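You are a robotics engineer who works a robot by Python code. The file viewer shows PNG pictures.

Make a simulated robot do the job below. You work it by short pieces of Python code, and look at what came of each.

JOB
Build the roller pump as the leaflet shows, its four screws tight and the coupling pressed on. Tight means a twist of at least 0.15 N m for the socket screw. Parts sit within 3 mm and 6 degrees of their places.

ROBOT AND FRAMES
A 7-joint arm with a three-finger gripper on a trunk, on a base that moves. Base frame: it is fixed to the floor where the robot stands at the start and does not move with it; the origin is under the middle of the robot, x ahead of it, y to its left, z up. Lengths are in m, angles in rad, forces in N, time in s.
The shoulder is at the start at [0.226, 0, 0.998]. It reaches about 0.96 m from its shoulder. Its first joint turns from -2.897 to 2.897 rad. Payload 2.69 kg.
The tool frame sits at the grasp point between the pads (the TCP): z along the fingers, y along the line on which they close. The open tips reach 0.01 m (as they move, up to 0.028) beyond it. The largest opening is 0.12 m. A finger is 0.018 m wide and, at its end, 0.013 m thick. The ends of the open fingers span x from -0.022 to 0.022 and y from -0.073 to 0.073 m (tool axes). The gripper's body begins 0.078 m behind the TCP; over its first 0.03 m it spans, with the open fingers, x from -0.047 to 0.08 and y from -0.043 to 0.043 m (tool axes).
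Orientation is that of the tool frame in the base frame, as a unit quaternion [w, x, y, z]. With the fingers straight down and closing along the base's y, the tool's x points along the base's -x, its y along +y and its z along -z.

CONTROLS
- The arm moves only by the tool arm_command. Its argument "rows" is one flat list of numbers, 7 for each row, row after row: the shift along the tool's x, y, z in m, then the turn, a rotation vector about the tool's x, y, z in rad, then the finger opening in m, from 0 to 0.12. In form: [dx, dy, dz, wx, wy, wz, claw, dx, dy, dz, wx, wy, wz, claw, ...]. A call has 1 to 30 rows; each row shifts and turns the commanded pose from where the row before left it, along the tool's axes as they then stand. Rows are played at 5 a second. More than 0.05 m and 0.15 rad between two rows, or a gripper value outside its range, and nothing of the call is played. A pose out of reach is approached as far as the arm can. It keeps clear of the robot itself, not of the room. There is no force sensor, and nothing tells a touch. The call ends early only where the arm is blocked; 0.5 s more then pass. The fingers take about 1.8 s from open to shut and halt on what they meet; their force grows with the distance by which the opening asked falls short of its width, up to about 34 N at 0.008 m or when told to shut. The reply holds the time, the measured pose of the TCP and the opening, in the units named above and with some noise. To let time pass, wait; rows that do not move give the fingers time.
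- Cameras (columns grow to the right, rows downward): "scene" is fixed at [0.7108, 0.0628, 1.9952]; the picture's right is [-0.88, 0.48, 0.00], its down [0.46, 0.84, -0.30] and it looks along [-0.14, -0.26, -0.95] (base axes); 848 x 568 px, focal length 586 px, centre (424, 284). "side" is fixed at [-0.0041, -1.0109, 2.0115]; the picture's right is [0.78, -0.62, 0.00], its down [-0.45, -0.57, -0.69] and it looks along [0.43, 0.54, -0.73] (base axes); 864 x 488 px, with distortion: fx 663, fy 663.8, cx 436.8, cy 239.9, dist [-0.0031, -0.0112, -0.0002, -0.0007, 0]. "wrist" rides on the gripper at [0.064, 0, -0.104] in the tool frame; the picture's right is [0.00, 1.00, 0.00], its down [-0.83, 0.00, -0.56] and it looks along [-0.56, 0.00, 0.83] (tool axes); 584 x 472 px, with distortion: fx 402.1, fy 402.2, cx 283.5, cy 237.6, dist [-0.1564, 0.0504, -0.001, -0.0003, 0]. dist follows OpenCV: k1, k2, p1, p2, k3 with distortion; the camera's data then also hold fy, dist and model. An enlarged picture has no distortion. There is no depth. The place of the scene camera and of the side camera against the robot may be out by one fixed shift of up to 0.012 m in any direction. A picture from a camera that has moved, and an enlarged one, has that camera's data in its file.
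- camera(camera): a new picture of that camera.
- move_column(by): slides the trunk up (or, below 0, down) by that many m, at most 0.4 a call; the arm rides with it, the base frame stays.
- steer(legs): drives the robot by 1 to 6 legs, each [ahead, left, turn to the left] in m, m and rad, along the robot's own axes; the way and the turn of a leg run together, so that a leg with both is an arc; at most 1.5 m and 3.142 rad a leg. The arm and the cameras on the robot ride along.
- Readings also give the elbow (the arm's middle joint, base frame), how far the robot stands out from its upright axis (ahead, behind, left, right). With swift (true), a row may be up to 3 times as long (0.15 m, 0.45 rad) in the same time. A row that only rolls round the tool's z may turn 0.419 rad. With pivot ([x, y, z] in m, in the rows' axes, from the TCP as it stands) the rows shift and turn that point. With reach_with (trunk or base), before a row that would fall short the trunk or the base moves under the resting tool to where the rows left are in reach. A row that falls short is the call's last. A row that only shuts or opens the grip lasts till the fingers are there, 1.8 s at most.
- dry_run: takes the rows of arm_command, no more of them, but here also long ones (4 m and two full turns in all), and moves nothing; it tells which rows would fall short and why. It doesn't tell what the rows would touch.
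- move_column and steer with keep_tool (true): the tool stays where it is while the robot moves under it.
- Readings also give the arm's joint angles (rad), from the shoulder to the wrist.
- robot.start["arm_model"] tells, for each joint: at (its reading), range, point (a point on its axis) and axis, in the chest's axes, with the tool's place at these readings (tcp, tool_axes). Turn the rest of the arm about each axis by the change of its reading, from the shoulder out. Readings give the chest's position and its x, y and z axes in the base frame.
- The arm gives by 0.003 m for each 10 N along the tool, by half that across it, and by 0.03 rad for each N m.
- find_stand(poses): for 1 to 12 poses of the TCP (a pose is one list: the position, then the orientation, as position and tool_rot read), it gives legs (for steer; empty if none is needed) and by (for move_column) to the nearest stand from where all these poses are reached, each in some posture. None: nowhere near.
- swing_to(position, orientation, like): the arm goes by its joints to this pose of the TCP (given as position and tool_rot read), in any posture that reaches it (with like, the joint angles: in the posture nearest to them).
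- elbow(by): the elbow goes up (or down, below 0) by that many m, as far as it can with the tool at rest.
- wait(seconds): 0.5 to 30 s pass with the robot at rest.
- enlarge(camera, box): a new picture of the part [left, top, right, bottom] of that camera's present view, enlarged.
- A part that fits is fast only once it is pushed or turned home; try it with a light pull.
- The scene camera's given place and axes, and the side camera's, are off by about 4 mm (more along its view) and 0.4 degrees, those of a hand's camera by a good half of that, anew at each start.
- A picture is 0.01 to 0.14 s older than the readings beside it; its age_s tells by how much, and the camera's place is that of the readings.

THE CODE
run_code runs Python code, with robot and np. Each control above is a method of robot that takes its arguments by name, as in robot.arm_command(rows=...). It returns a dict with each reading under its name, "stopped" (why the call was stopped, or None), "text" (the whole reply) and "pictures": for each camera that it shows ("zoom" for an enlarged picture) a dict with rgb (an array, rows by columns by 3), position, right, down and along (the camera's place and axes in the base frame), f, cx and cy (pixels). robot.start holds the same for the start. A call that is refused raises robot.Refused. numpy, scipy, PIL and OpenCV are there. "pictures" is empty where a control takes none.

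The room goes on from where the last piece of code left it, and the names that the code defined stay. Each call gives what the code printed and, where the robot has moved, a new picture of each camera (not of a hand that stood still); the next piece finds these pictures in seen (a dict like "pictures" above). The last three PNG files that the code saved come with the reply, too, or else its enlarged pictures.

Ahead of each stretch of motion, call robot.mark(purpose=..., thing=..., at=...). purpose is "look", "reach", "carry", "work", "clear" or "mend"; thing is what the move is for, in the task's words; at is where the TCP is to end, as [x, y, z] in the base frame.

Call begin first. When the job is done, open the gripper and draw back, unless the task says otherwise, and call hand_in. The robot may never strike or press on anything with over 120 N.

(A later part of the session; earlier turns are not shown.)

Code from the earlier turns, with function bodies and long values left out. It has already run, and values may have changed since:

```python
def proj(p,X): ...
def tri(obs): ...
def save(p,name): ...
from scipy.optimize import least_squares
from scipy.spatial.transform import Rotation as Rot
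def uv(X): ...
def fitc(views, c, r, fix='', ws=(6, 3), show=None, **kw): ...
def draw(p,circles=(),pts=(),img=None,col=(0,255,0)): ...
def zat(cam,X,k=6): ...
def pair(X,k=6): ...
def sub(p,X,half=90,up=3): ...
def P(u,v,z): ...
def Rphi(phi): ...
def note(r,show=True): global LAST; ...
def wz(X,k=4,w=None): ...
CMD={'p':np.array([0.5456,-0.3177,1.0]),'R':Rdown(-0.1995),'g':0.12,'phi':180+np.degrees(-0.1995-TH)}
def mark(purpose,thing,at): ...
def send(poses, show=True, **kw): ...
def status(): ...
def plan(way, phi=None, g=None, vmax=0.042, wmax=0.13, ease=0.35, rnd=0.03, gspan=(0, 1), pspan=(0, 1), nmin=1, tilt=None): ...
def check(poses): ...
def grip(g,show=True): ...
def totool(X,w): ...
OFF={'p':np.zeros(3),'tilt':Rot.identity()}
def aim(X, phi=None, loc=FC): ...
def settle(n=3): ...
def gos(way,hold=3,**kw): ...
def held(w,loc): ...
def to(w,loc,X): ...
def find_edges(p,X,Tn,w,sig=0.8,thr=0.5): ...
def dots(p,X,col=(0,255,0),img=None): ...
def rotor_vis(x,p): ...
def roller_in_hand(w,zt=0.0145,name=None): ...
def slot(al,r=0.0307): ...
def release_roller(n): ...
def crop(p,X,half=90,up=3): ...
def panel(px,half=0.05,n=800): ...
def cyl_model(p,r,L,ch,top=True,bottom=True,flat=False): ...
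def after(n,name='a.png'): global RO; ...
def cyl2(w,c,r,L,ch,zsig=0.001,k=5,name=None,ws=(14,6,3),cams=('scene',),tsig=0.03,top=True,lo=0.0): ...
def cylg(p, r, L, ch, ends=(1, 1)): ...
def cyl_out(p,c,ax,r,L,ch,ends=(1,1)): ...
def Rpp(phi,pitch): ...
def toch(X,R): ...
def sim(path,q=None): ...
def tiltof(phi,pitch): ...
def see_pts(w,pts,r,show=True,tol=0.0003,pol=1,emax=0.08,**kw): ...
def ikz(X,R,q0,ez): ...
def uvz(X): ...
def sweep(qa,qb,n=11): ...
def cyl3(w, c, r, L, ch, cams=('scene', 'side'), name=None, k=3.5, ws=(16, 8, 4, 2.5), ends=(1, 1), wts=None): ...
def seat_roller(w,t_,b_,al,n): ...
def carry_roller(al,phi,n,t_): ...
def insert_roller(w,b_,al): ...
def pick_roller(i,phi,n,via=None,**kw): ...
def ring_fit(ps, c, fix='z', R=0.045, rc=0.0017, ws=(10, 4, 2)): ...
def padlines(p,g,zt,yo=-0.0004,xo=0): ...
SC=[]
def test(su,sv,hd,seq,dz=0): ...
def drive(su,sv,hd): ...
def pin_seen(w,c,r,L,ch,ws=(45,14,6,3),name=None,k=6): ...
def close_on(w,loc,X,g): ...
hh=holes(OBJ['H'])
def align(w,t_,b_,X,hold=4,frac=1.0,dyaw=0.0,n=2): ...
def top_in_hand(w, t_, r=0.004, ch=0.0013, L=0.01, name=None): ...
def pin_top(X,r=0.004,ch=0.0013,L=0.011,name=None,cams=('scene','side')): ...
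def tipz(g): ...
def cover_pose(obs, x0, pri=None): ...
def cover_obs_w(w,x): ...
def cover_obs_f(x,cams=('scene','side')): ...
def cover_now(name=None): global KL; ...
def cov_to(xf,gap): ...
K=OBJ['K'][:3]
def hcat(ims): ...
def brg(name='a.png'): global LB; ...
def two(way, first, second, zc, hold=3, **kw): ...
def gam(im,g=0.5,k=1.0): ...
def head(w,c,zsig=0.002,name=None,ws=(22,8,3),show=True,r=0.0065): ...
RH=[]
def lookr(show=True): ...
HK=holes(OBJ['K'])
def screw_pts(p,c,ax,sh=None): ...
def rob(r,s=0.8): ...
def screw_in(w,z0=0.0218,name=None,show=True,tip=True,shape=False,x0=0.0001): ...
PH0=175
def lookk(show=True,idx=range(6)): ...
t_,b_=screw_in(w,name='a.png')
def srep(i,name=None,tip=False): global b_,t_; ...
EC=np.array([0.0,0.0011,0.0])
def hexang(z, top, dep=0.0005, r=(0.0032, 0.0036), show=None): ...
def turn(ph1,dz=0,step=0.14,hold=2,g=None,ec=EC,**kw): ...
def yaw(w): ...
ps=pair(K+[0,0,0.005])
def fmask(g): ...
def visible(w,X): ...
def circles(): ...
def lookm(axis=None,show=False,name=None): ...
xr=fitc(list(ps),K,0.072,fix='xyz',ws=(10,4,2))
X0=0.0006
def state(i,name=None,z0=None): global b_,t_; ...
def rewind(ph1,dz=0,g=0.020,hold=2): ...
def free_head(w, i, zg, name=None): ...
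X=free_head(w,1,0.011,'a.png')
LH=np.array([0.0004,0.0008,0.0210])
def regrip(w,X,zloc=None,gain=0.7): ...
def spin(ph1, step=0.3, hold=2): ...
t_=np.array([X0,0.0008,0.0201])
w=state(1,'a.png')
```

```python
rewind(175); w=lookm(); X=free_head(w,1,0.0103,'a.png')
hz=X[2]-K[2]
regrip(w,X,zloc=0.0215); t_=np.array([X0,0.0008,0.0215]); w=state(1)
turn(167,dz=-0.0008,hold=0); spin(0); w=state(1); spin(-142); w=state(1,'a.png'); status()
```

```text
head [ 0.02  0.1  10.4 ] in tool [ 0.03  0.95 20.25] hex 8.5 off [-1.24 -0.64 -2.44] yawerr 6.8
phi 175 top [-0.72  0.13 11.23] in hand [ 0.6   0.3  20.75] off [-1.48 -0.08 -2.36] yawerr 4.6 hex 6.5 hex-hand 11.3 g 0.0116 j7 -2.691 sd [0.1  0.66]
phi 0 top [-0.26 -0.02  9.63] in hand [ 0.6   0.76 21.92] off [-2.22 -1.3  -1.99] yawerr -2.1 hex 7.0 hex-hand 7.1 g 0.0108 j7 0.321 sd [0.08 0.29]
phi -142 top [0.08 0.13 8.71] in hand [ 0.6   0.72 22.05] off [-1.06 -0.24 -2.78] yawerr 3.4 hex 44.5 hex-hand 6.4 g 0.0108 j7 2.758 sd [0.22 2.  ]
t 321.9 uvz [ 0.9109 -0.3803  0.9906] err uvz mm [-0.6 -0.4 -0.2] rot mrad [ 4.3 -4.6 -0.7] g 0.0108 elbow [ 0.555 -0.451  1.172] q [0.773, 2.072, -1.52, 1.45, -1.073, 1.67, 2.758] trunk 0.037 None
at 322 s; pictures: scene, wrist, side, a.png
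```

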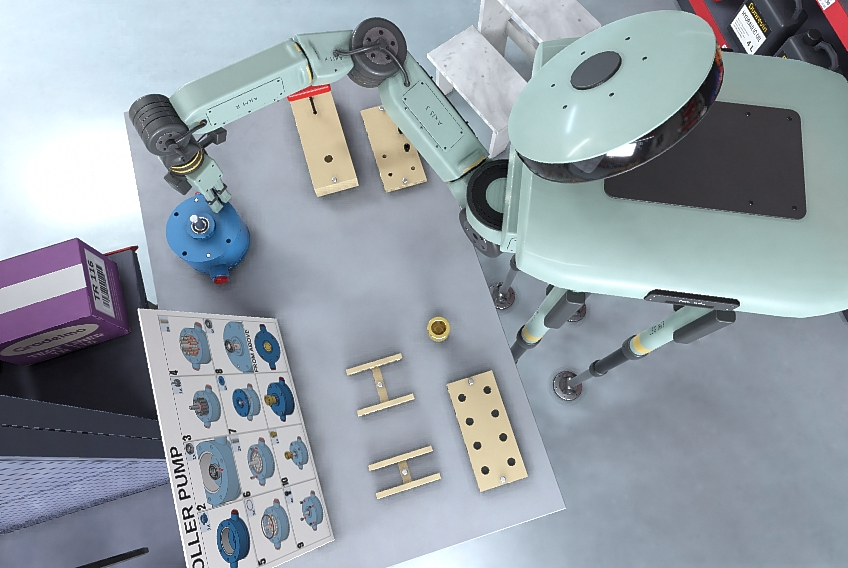

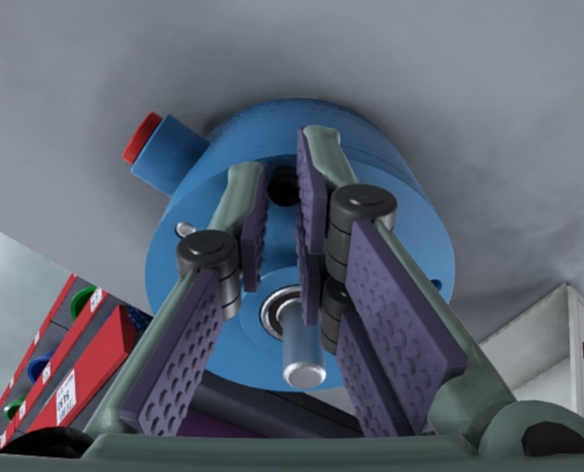

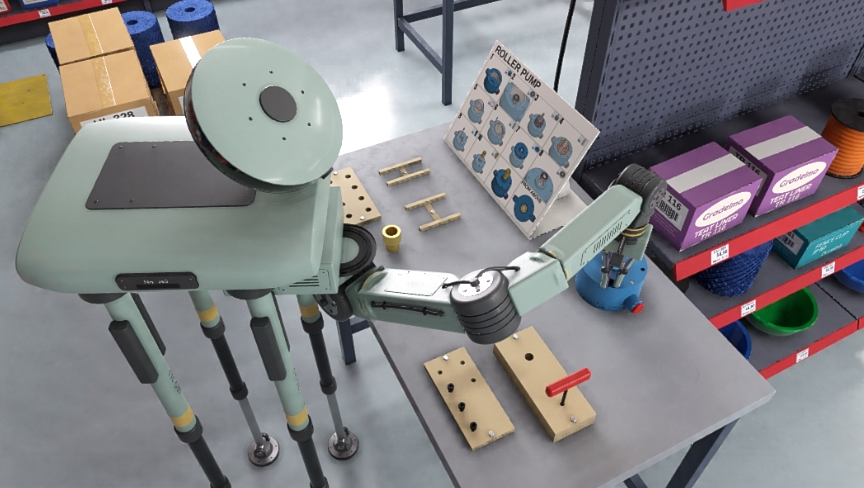

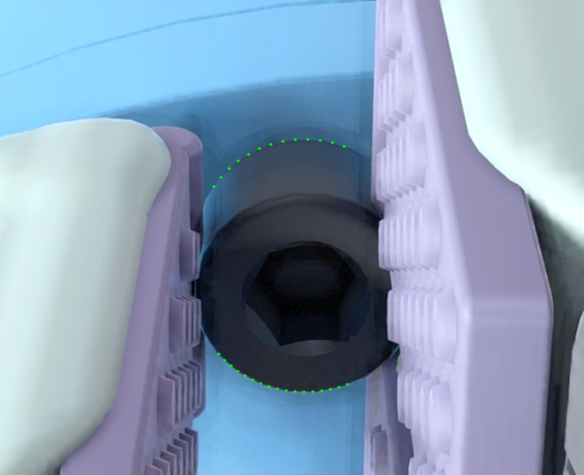

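```python
rewind(175,dz=-0.0002); w=lookm(); X=free_head(w,1,0.0092,'a.png')
save(hcat([gam(sub(p,HK[1]+[0,0,0.004],40,7)['rgb'],0.7,1.3) for p in pair(HK[1])]),'b.png')
LH=np.array([0.0005,0.0008,0.0210]); regrip(w,X,zloc=0.0215,gain=0.5); t_=np.array([X0,0.0008,0.0215])
turn(167,dz=-0.0008,hold=0); spin(90); w=state(1); spin(0); w=state(1); spin(-70,step=0.2); w=state(1,'c.png'); status()
```

```text
head [0.02 0.09 9.37] in tool [-0.57  1.15 21.58] hex 46.3 off [-2.02 -0.9  -2.39] yawerr 5.0
phi 90 top [-0.15  0.04  8.73] in hand [ 0.6   0.62 21.78] off [-1.53 -1.6  -1.95] yawerr -2.4 hex 24.0 hex-hand 54.2 g 0.0107 j7 -1.246 sd [0.07 0.47]
phi 0 top [-0.1  -0.01  8.74] in hand [ 0.6   0.73 21.73] off [-2.62 -1.49 -1.99] yawerr 3.1 hex 56.1 hex-hand 55.9 g 0.0107 j7 0.318 sd [0.07 0.29]
phi -70 top [-0.41 -0.18  8.39] in hand [ 0.6   1.05 21.69] off [-2.51 -0.91 -2.37] yawerr 1.0 hex 38.3 hex-hand 48.2 g 0.0107 j7 1.525 sd [0.08 0.28]
t 333.9 uvz [ 0.9108 -0.3803  0.9885] err uvz mm [-1.6 -1.7 -1.3] rot mrad [ 7.2  0.6 -5.4] g 0.0107 elbow [ 0.565 -0.456  1.16 ] q [0.768, 2.03, -1.48, 1.452, -1.117, 1.702, 1.525] trunk 0.037 None
at 334 s; pictures: scene, wrist, side, a.png, b.png, c.png
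```

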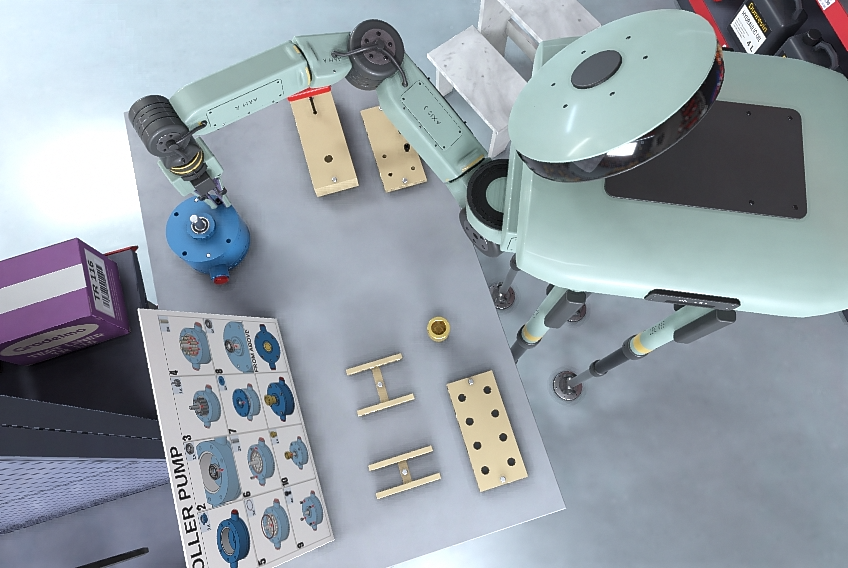

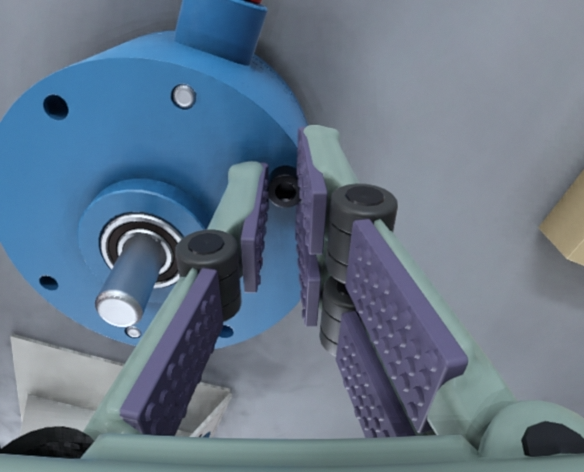

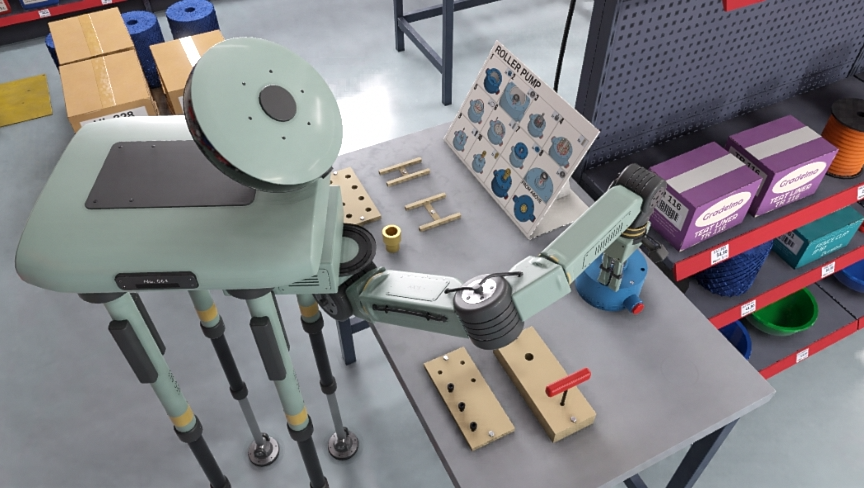

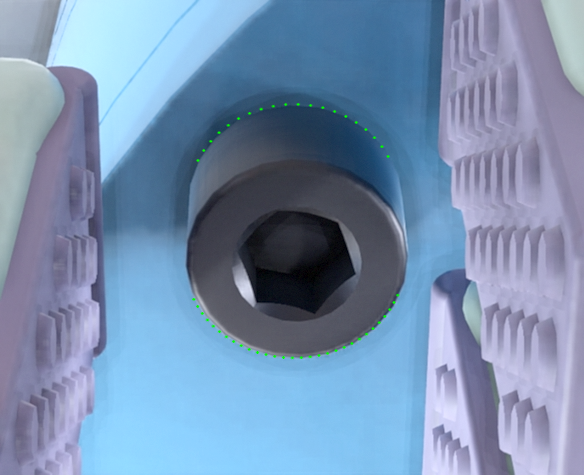

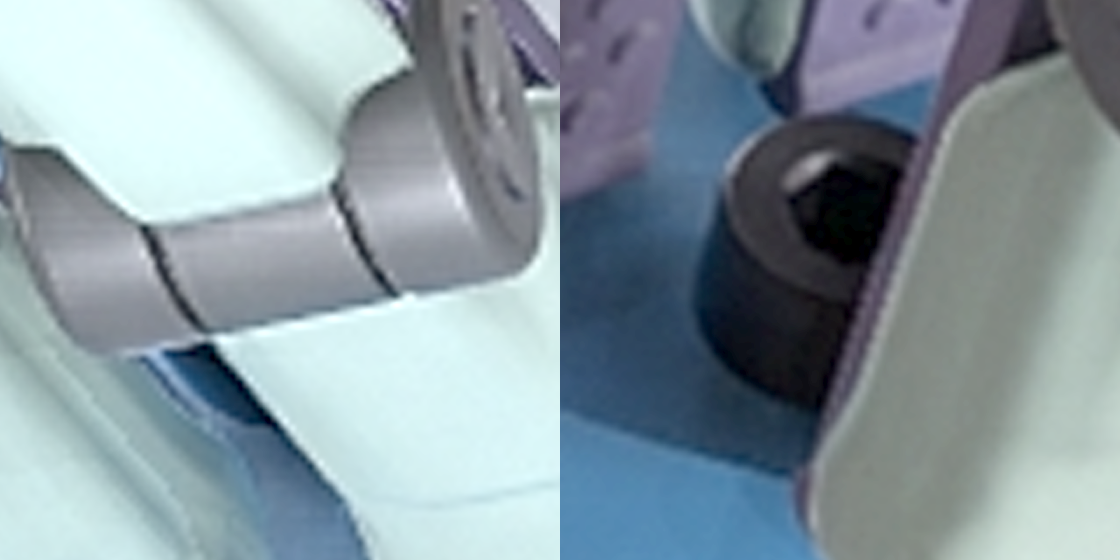

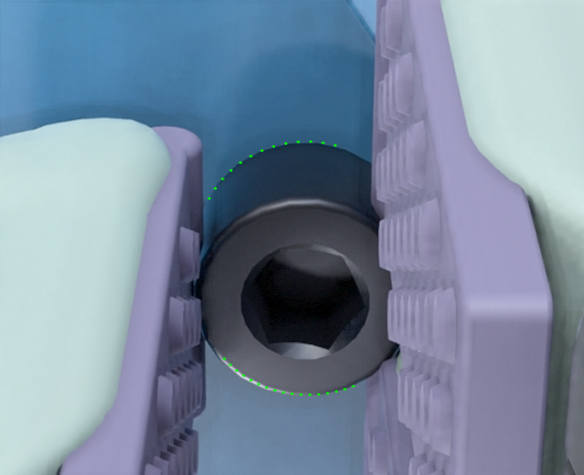

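```python
spin(-105,step=0.16); w=state(1); im=screw_in.im; spin(-145,step=0.16); w=state(1); save(hcat([im,screw_in.im]),'a.png'); status()
```

```text
phi -105 top [-0.3  -0.1   8.92] in hand [ 0.6   0.73 21.54] off [-2.36 -0.49 -2.01] yawerr -0.4 hex 10.2 hex-hand 55.3 g 0.0107 j7 2.145 sd [0.16 0.45]
phi -145 top [-0.02  0.02  7.88] in hand [ 0.6   0.73 21.73] off [-1.68 -0.43 -2.85] yawerr 2.8 hex 31.3 hex-hand 56.2 g 0.0107 j7 2.829 sd [0.23 2.  ]
t 337.2 uvz [ 0.9116 -0.3815  0.9897] err uvz mm [-0.5 -1.7 -0.1] rot mrad [ 0.8 -1.8 -3.2] g 0.0107 elbow [ 0.559 -0.456  1.166] q [0.773, 2.033, -1.485, 1.459, -1.117, 1.695, 2.829] trunk 0.037 None
at 337 s; pictures: scene, wrist, side, a.png
```

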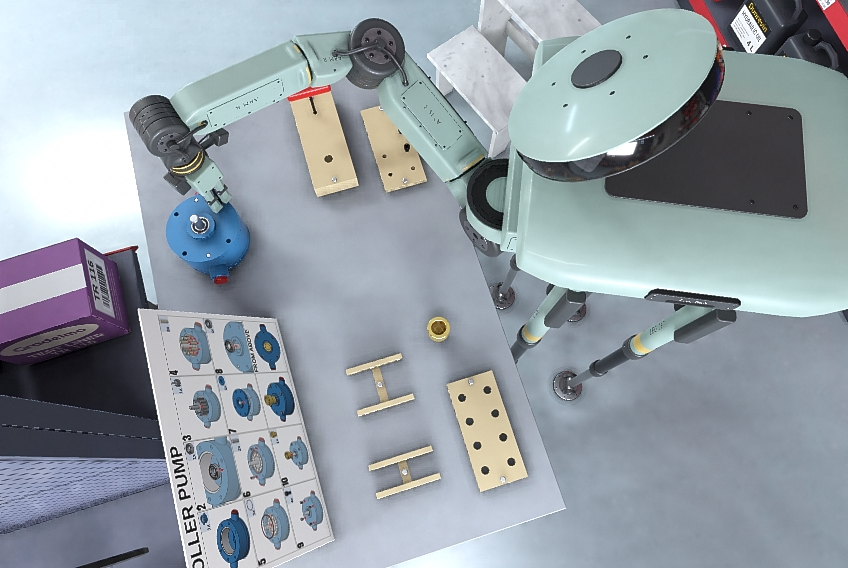

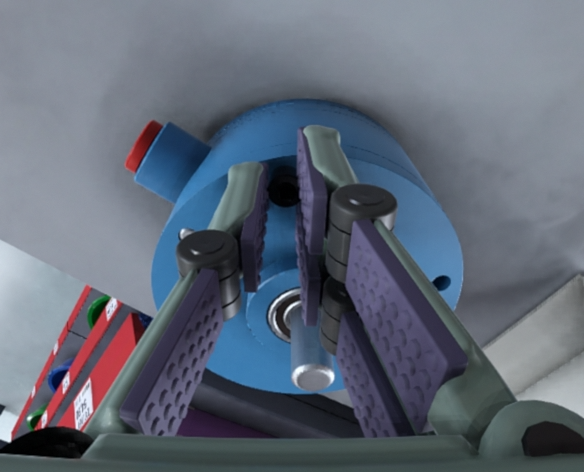

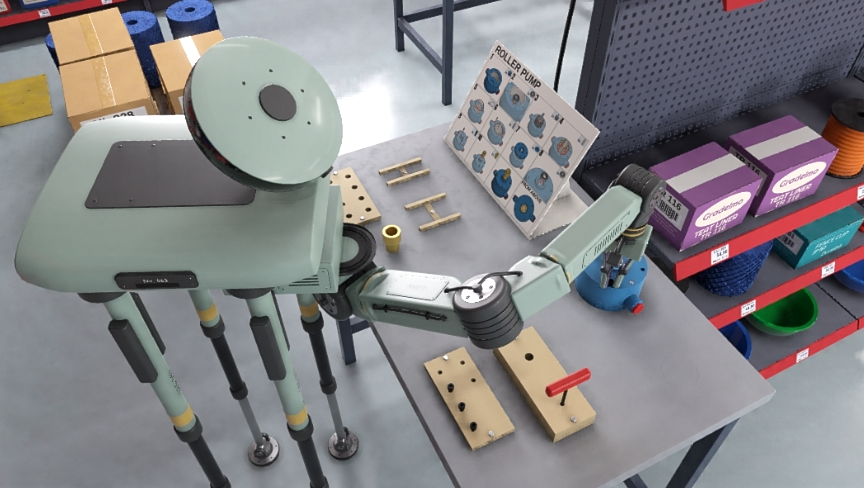

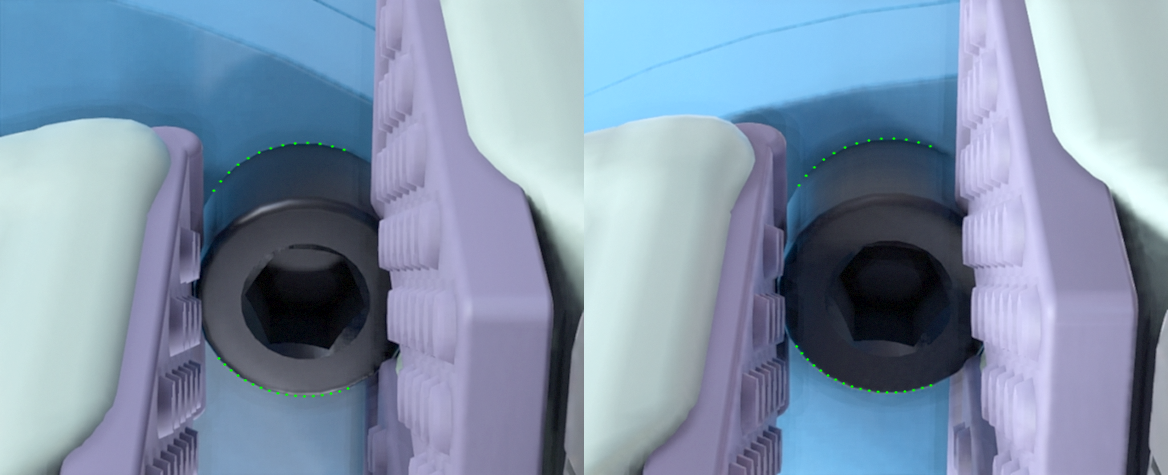

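```python
rewind(135); w=lookm(); X=free_head(w,1,0.0082,'a.png')
regrip(w,X,zloc=0.0213,gain=0.6); t_=np.array([X0,0.0008,0.0213]); w=state(1); ims=[screw_in.im]
spin(95,step=0.16); w=state(1); ims.append(screw_in.im); spin(65,step=0.16); w=state(1); ims.append(screw_in.im); save(hcat(ims),'b.png'); status()
```

```text
head [0.03 0.03 7.84] in tool [ 0.54  1.09 22.18] hex 28.3 off [-1.65 -1.44 -2.44] yawerr 6.1
phi 135 top [-0.1   0.33  7.67] in hand [ 0.6   0.64 21.28] off [-1.4  -0.96 -2.63] yawerr 4.6 hex 23.8 hex-hand 8.5 g 0.0112 j7 -2.002 sd [0.09 0.46]
phi 95 top [-0.07  0.11  7.99] in hand [ 0.6   0.48 20.86] off [-1.44 -1.57 -2.73] yawerr 1.5 hex 46.1 hex-hand 11.0 g 0.0112 j7 -1.316 sd [0.07 0.47]
phi 65 top [-0.    0.02  8.01] in hand [ 0.6   0.51 20.92] off [-1.72 -1.9  -2.65] yawerr 2.7 hex 16.4 hex-hand 11.2 g 0.0112 j7 -0.81 sd [0.06 0.58]
t 346.1 uvz [ 0.9094 -0.3789  0.9878] err uvz mm [-1.1 -0.6 -1.1] rot mrad [ 1.2 -1.6 -4.7] g 0.0112 elbow [ 0.562 -0.462  1.149] q [0.771, 1.99, -1.433, 1.468, -1.164, 1.735, -0.81] trunk 0.037 None
at 346 s; pictures: scene, wrist, side, a.png, b.png
```

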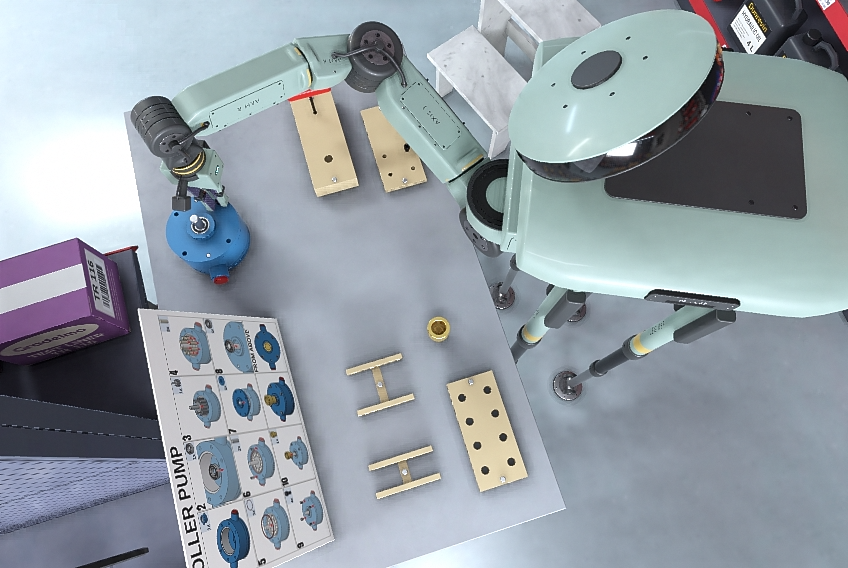

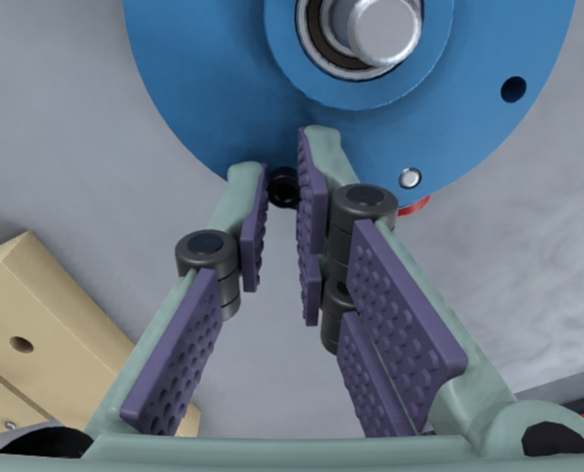

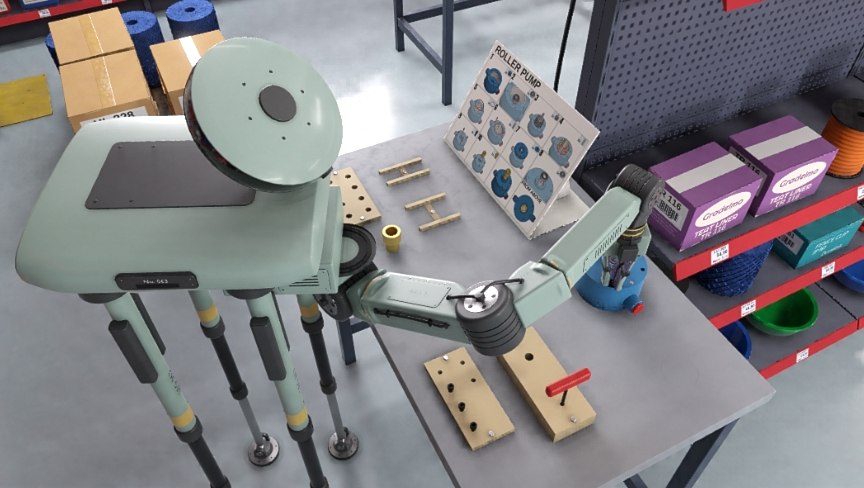

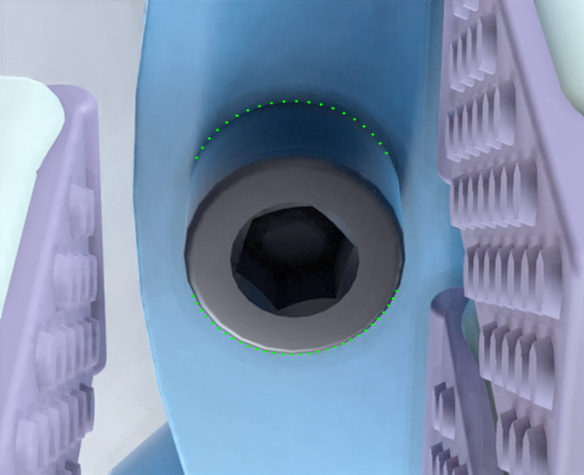

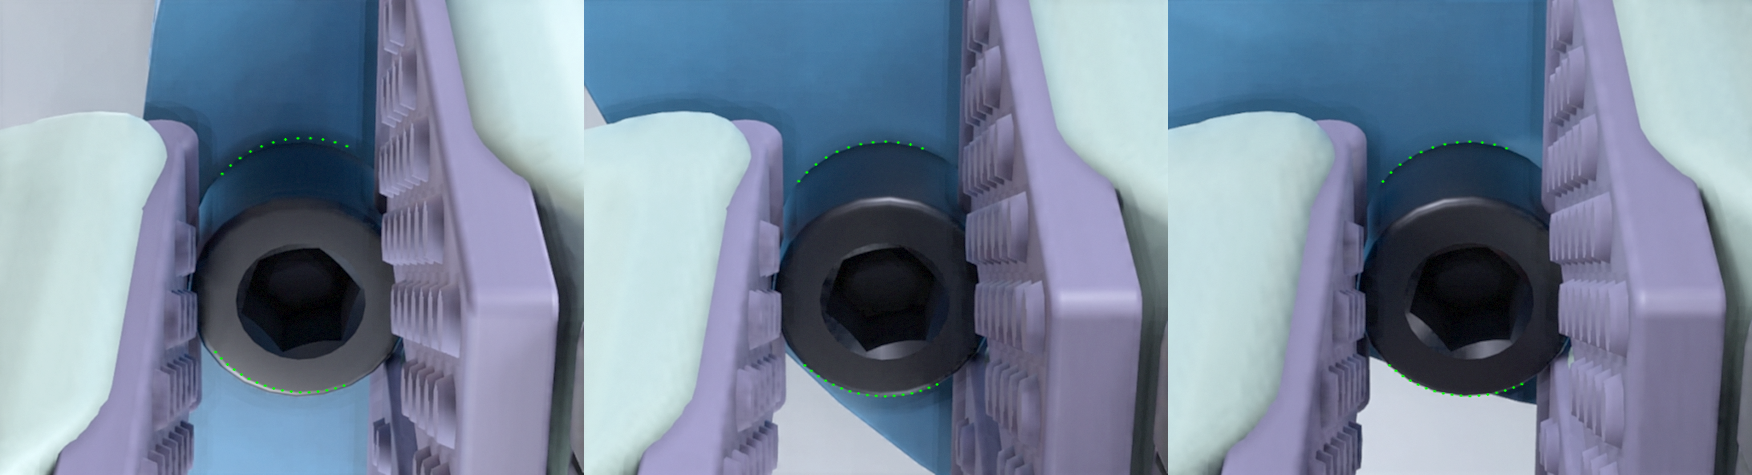

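```python
def slipped(w,ref):
    z=wz(held(w,t_),6,w); return ((hexang(z,held(w,t_))-yaw(w))-ref+20)%60-20
ref=11.1; ims=[]
for ph in (40,15,-10,-35):
    spin(ph,step=0.15); w=state(1); ims.append(screw_in.im[80:420,130:480]); s=slipped(w,ref)
    if s>6 or abs(yaw(w)-ph)>0.8: break
save(hcat(ims),'b.png'); status()
```

```text
phi 40 top [ 0.01 -0.    7.95] in hand [ 0.6   0.57 21.  ] off [-2.13 -1.96 -2.63] yawerr 7.0 hex 51.8 hex-hand 11.4 g 0.0112 j7 -0.38 sd [0.05 0.22]
phi 15 top [-0.18 -0.1   7.54] in hand [ 0.6   0.54 21.32] off [-2.48 -1.99 -2.72] yawerr 4.1 hex 28.4 hex-hand 13.2 g 0.0112 j7 0.063 sd [0.07 0.33]
phi -10 top [-0.38  0.07  7.26] in hand [ 0.6   0.6  21.74] off [-2.92 -1.57 -2.57] yawerr 5.7 hex 16.6 hex-hand 26.3 g 0.01 j7 0.487 sd [0.08 0.28]
t 349.4 uvz [ 0.9101 -0.3775  0.9881] err uvz mm [-1.6  0.2 -0.8] rot mrad [ 2.   2.  -1.1] g 0.01 elbow [ 0.563 -0.458  1.158] q [0.768, 2.011, -1.459, 1.461, -1.14, 1.719, 0.487] trunk 0.037 None
at 349 s; pictures: scene, wrist, side, b.png
```

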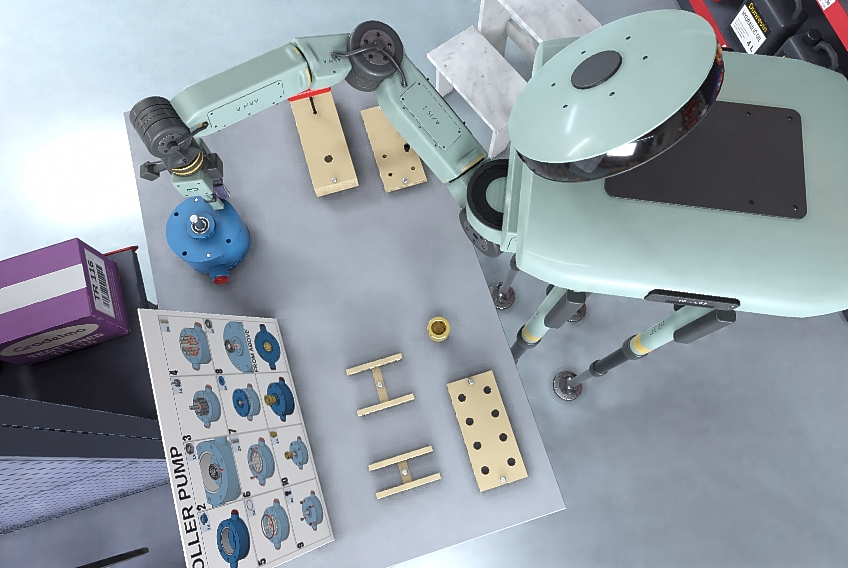

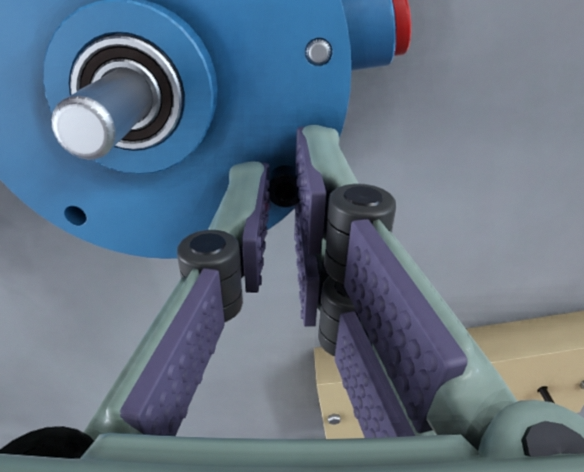

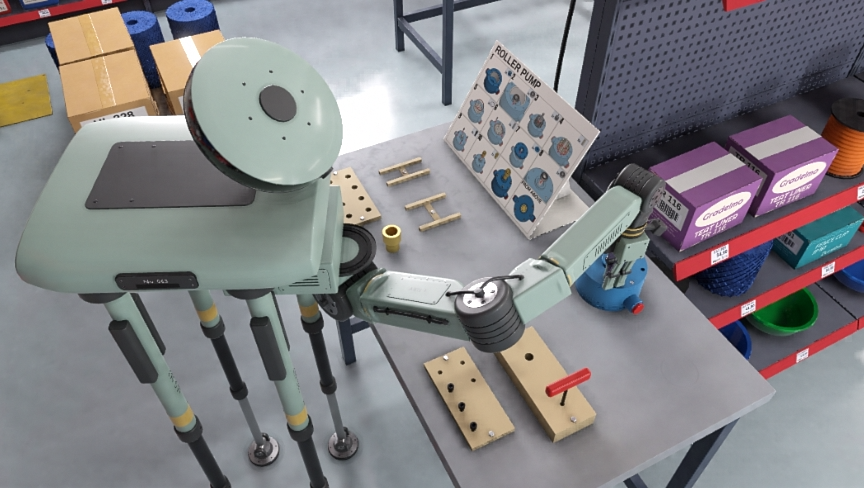

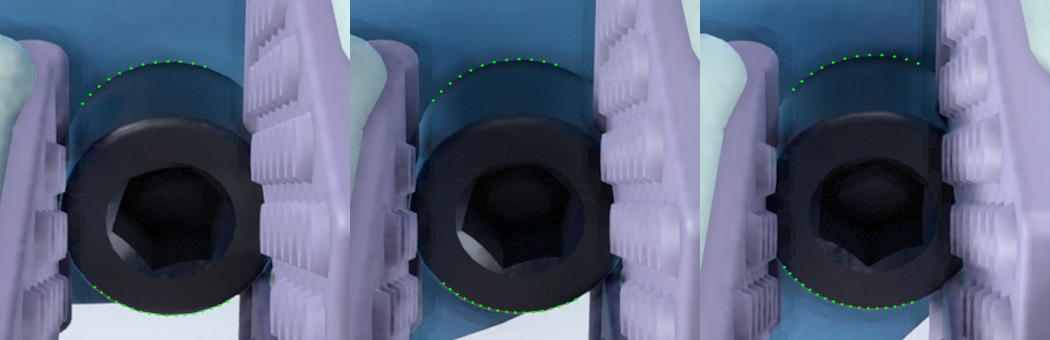

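```python
mark('clear','screw 1',CMD['p']+[0,0,0.05])
grip(0.022,False); w=lookm(); X=free_head(w,1,0.0075,'a.png'); HEX={1:free_head.h}
LS=np.array([0.0004,0.0005,0.0213])
def to_screw(j,n,phi=30):
    S=SC[j].copy(); S[2]=0.9072; OFF['p']=np.array([-0.0018,0.0003,-0.002]); pre=aim(S+[0,0,0.0065+0.005],phi,LS); p0=CMD['p'].copy(); up=np.r_[p0[:2],1.048]
    w=two([up,np.r_[(0.22*up+0.78*pre)[:2],1.042],pre+[0,0,0.035],pre],None,('reach','screw %d'%n,aim(S,phi,LS)),1.03,phi=phi,g=0.022,pspan=(0.1,0.9),rnd=[0.015,0.08,0.03],hold=4)
    return w,S
w,S=to_screw(2,2)
w=lookr(); X=head(w,S,zsig=0.00002,name='b.png'); status()
```

```text
head [-0.01  0.04  7.81] in tool [ 0.89  0.66 21.19] hex 17.6 off [-2.98 -1.56 -2.57] yawerr 6.8
cam-cmd uvz mm [-3.52 -1.59 -1.08] rot mrad [-4.  -1.9  5.7] pt uvz [ 0.5159 -0.4165  0.9409]
reg n 1 dt uvz [-0.27  0.2  -0.04] dw [0. 0. 0.] res mm 0.0 off [-3.79 -1.39 -1.11] tilt [-4.  -1.9  5.7]
head in tool [ 2.31  0.14 33.68] uvz [ 0.5178 -0.4154  0.9072] med 0.73 n 58
t 354.5 uvz [ 0.517  -0.4171  0.941 ] err uvz mm [-2.4 -2.2 -1. ] rot mrad [-1.2 -2.6  2.5] g 0.0219 elbow [ 0.162 -0.4    1.11 ] q [2.053, 1.831, -1.04, 2.417, -1.0, 1.7, -0.489] trunk 0.037 None
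at 355 s; pictures: scene, wrist, side, a.png, b.png
```

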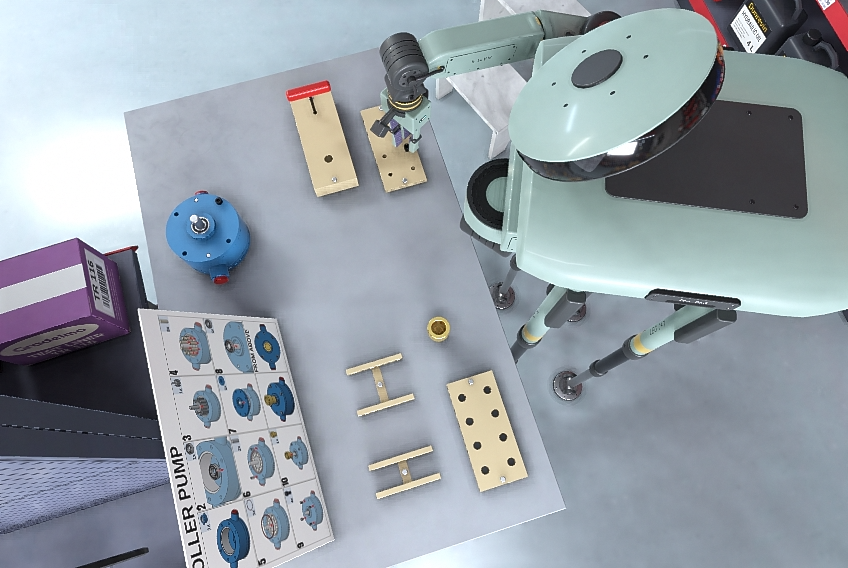

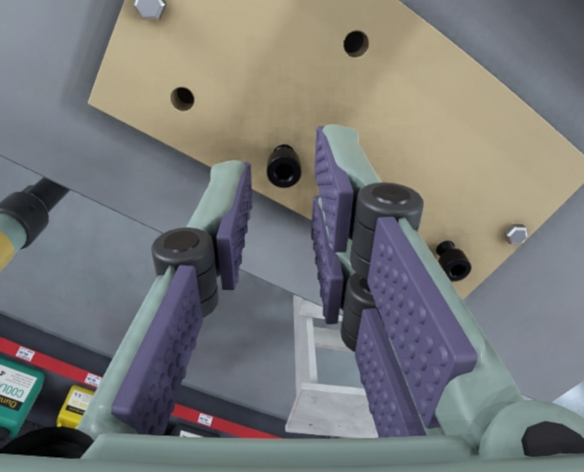

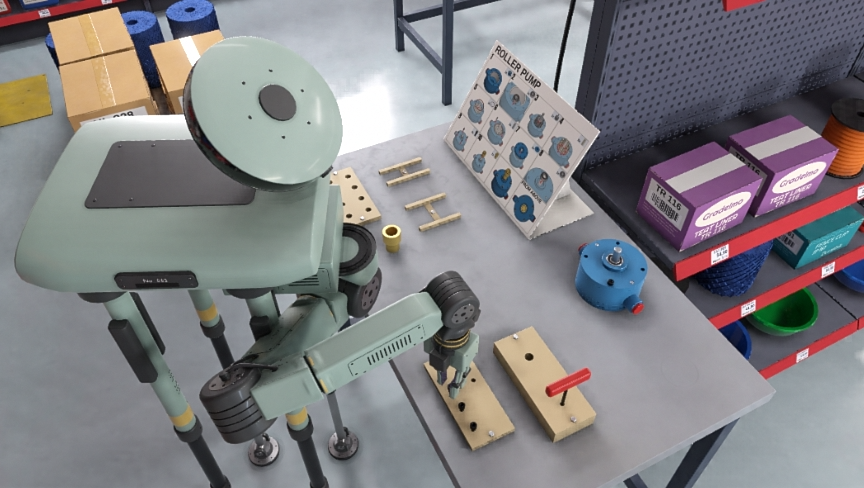

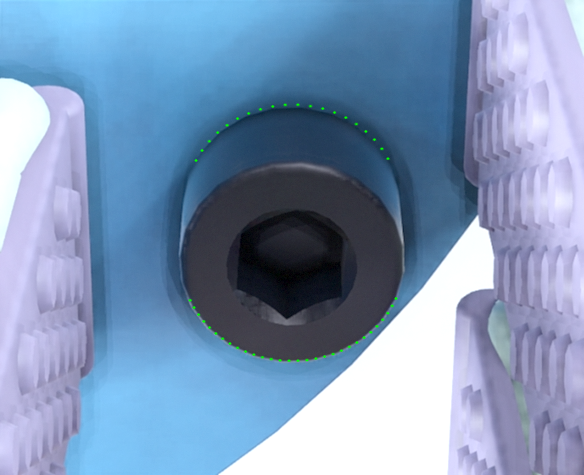

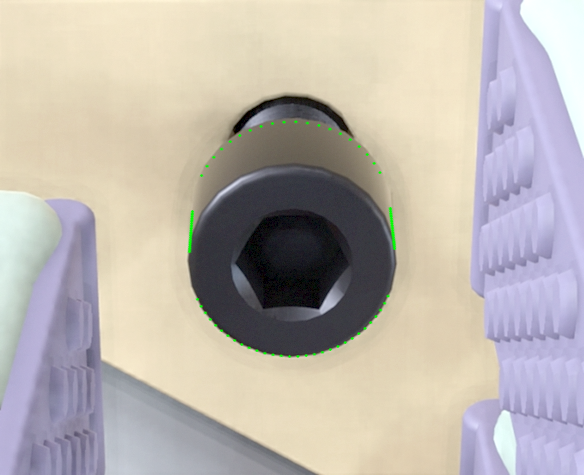

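```python
def add_rack(j):
    X0=np.r_[SC[j][:2],RH[0][2]]; best=None
    for p in pair(X0):
        try:
            x_=fitc([p],X0,0.0045,fix='zr',ws=(6,3),pol=1); x_=fitc([p],x_[:3],0.0045,fix='z',ws=(2,2),pol=1)
            if len(fitc.E[0])>70 and abs(x_[3]-0.0045)<0.0003 and (best is None or fitc.err<best[0]): best=(fitc.err,x_)
        except Exception: pass
    if best: print('hole',np.round(np.r_[uv(best[1][:3]),best[1][3]],4),round(best[0],3)); RH.append(best[1])
def rack_head(w,S,name=None):
    z=wz(S-[0,0,0.003],6,w); z=dict(z); z['rgb']=gam(z['rgb'],0.7,1.2); x=S.copy(); up=np.array([0,0,1.])
    for w_ in (22,8,3):
        X,Tn,kd=screw_pts(z,x,up); e,n,ok=find_edges(z,X,Tn,w_,sig=1.3,thr=0.25); ok&=kd<2
        x[:2]=least_squares(lambda y:rob(np.sum((proj(z,screw_pts(z,np.r_[y,S[2]],up)[0])-e)*n,1)[ok]),x[:2],x_scale=1e-3).x
    rack_head.im=dots(z,screw_pts(z,x,up)[0][ok]); print('head in tool',np.round(1000*totool(x,w),2),'uv',np.round(uv(x),4)); return x
add_rack(3); w=lookr(); X=rack_head(w,S)
gos([to(w,LS,X)],hold=2,vmax=0.007); w=lookr(); X=rack_head(w,S); save(rack_head.im,'a.png')
```

```text
hole [ 0.5186 -0.3705  0.0046] 0.005
reg n 2 dt uvz [-0.27 -0.24 -0.82] dw [0.2 0.3 4.8] res mm 0.012 off [-3.79 -1.83 -1.9 ] tilt [-3.7 -1.6 10.5]
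head in tool [ 2.69  0.14 32.9 ] uv [ 0.5181 -0.4156]
cam-cmd uvz mm [-2.06 -1.   -1.33] rot mrad [-3.2 -0.6  6.9] pt uvz [ 0.5192 -0.4145  0.9291]
reg n 2 dt uvz [-0.78 -0.98 -1.  ] dw [0.2 0.4 3.7] res mm 0.012 off [-2.84 -1.97 -2.33] tilt [-3.  -0.2 10.5]
head in tool [-0.34 -0.06 20.87] uv [ 0.5181 -0.4156]
at 355 s; pictures: scene, wrist, side, a.png
```

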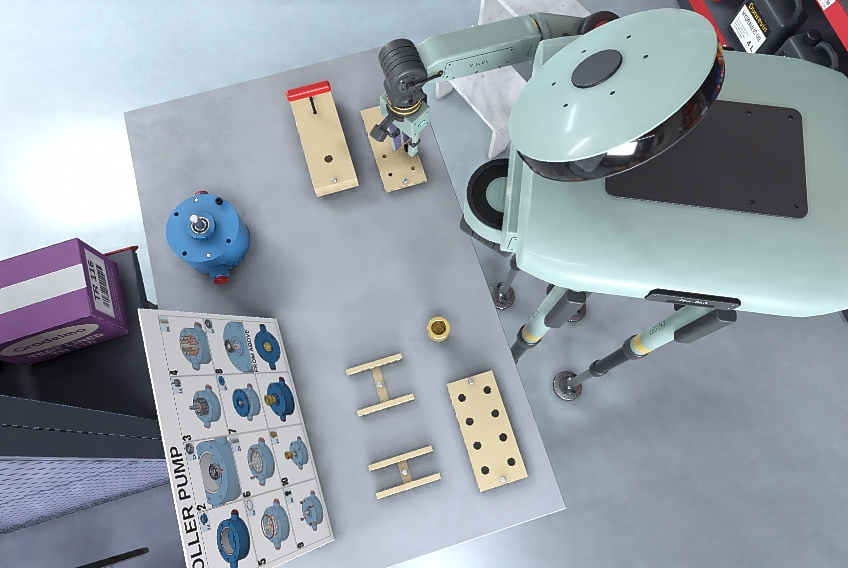

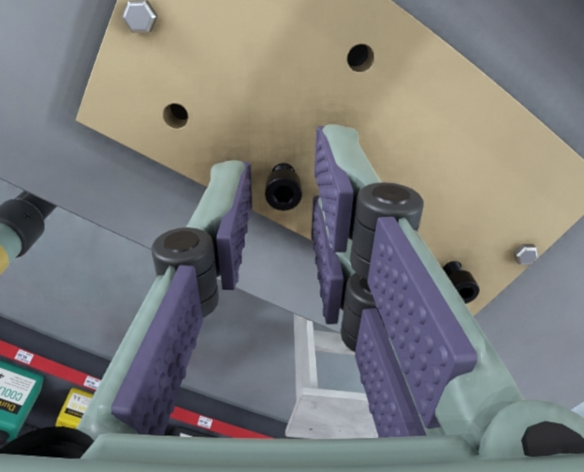

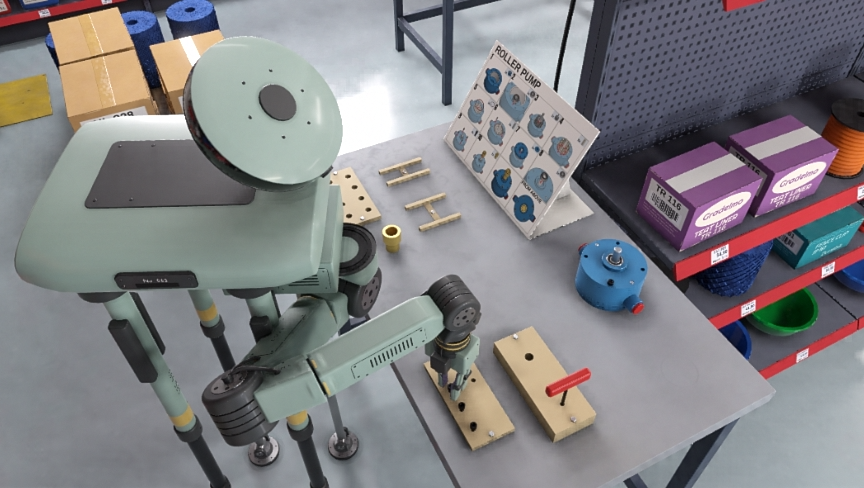

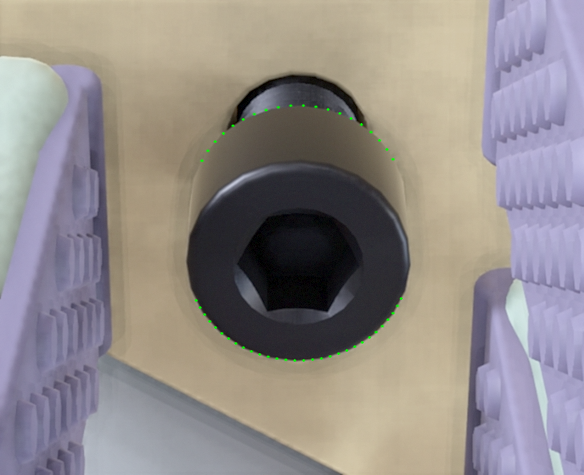

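```python
regrip(w,X,gain=0.5); settle(1); print('grip',LAST['grip_width'])
mark('carry','screw 2',aim(HK[4]+[0,0,0.0128],175,LS))
w=gos([CMD['p']+[0,0,0.018]],hold=1,vmax=0.005); t_,b_=screw_in(w,z0=0.021,x0=X0,name='a.png')
a=zat('scene',P(1.12,-0.26,1.05),4); b=zat('side',P(1.12,-0.26,1.05),4); save(a,'b.png'); save(b,'c.png')
```

```text
grip 0.0108
cam-cmd uvz mm [-2.73 -1.12 -2.15] rot mrad [-1.9 -0.3  6.3] pt uvz [ 0.5179 -0.4144  0.9462]
screw top [ 0.59  0.87 20.92] tip [ 0.44 -0.28 48.9 ] med 0.25 n 84 []
at 359 s; pictures: scene, wrist, side, a.png, b.png, c.png
```

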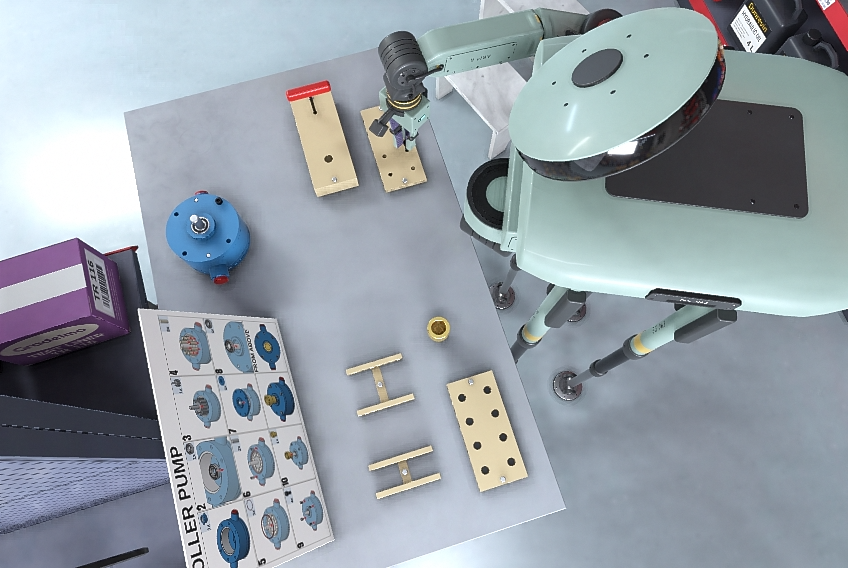

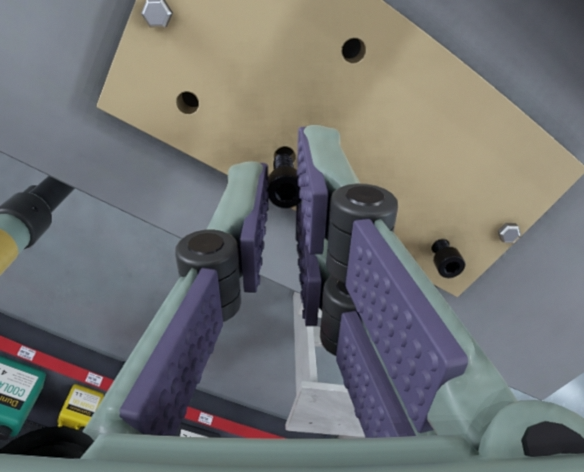

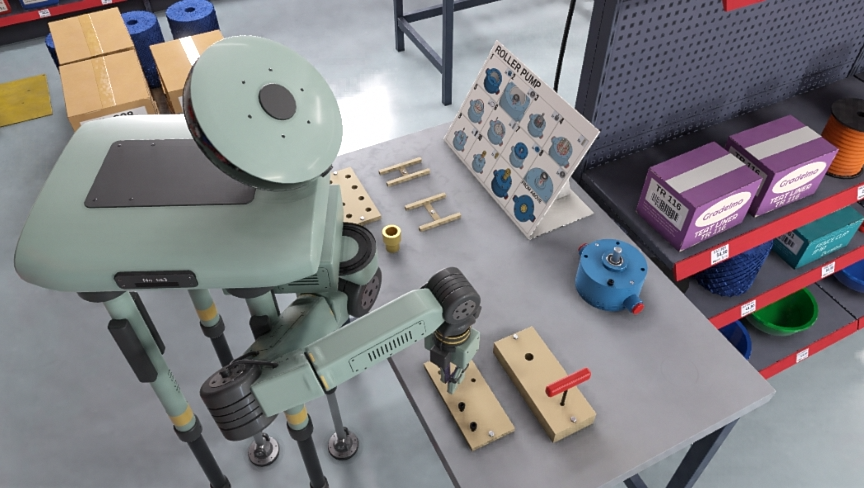

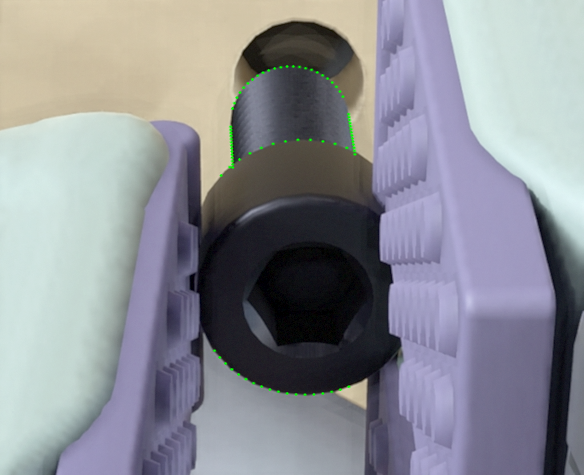

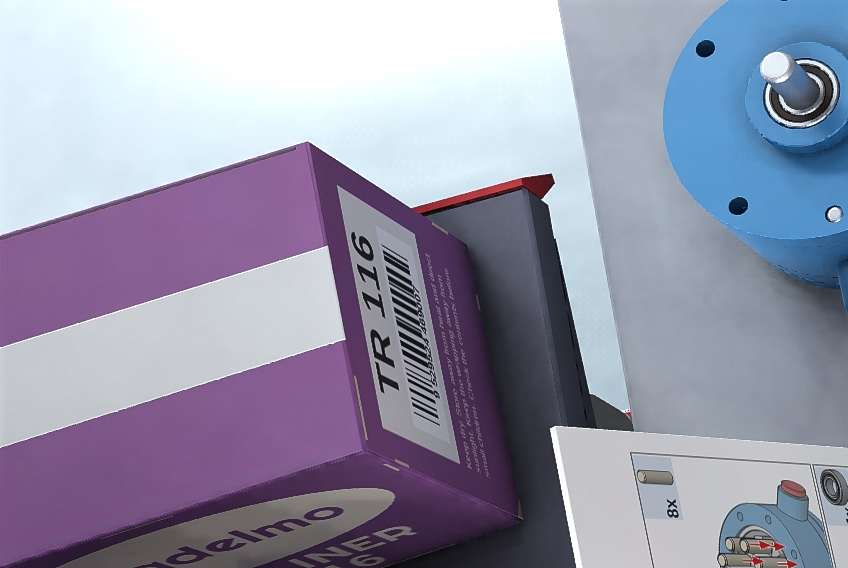

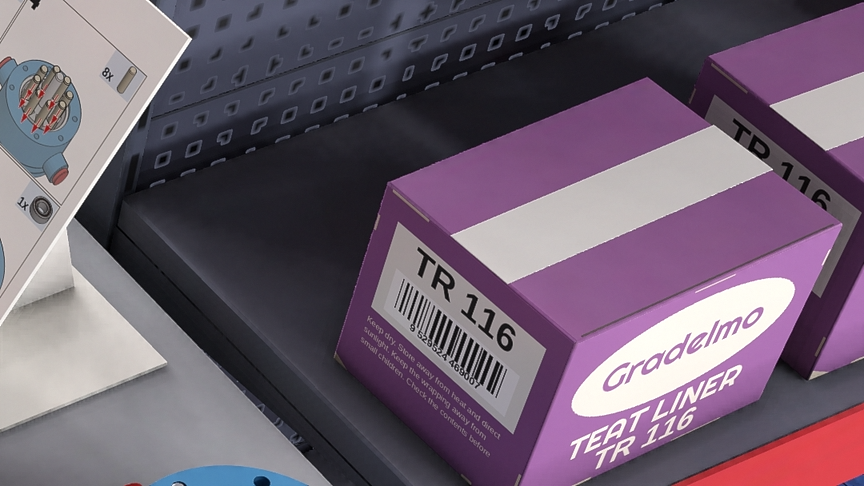

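```python
for o in ([(a,309,142),(b,576,337)],[(a,365,450),(b,390,183)],[(a,552,427),(b,191,40)]):
    X_,e=tri(o); print(np.round(np.r_[uv(X_),X_[2]],4),np.round(e,4))
def screw_way(i):
    OFF['p']=np.array([-0.0012,0.0,-0.002]); pre=aim(HK[i]+[0,0,0.004],PH0,b_); p0=CMD['p'].copy(); zt=1.062 if i in (4,5) else 1.03
    return [p0+[0,0,0.04],np.r_[(0.7*p0+0.3*pre)[:2],zt],np.r_[pre[:2],zt],pre],pre
way,pre=screw_way(4); poses,_=plan(way,phi=PH0,rnd=[0.02,0.06,0.028],vmax=0.036,pspan=(0.08,0.9)); print(check(poses),len(poses))
print(check(poses[::3]+[poses[-1]]+[(pre-[0,0,0.018],Rphi(a_),0.003) for a_ in np.linspace(PH0,-142,8)]))
print(min(np.linalg.norm((p[0]-K)[:2]) for p in poses if p[0][2]-0.05<1.006))
s=pair(held(w,[0.07,0,-0.105]),4); save(hcat([draw(p,pts=[held(w,[x_,0,z_]) for x_ in (0.06,0.08,0.1) for z_ in (-0.08,-0.1,-0.12)]) for p in s]),'a.png')
```

```text
[ 1.1439 -0.3419  1.0413] [0.0009 0.0009]
[ 1.1414 -0.1956  1.0382] [0.0004 0.0004]
[ 1.022  -0.1394  1.1424] [0.0001 0.0001]
every row is in reach 27
every row is in reach
0.05935430881828785
at 359 s; pictures: scene, wrist, side, a.png
```

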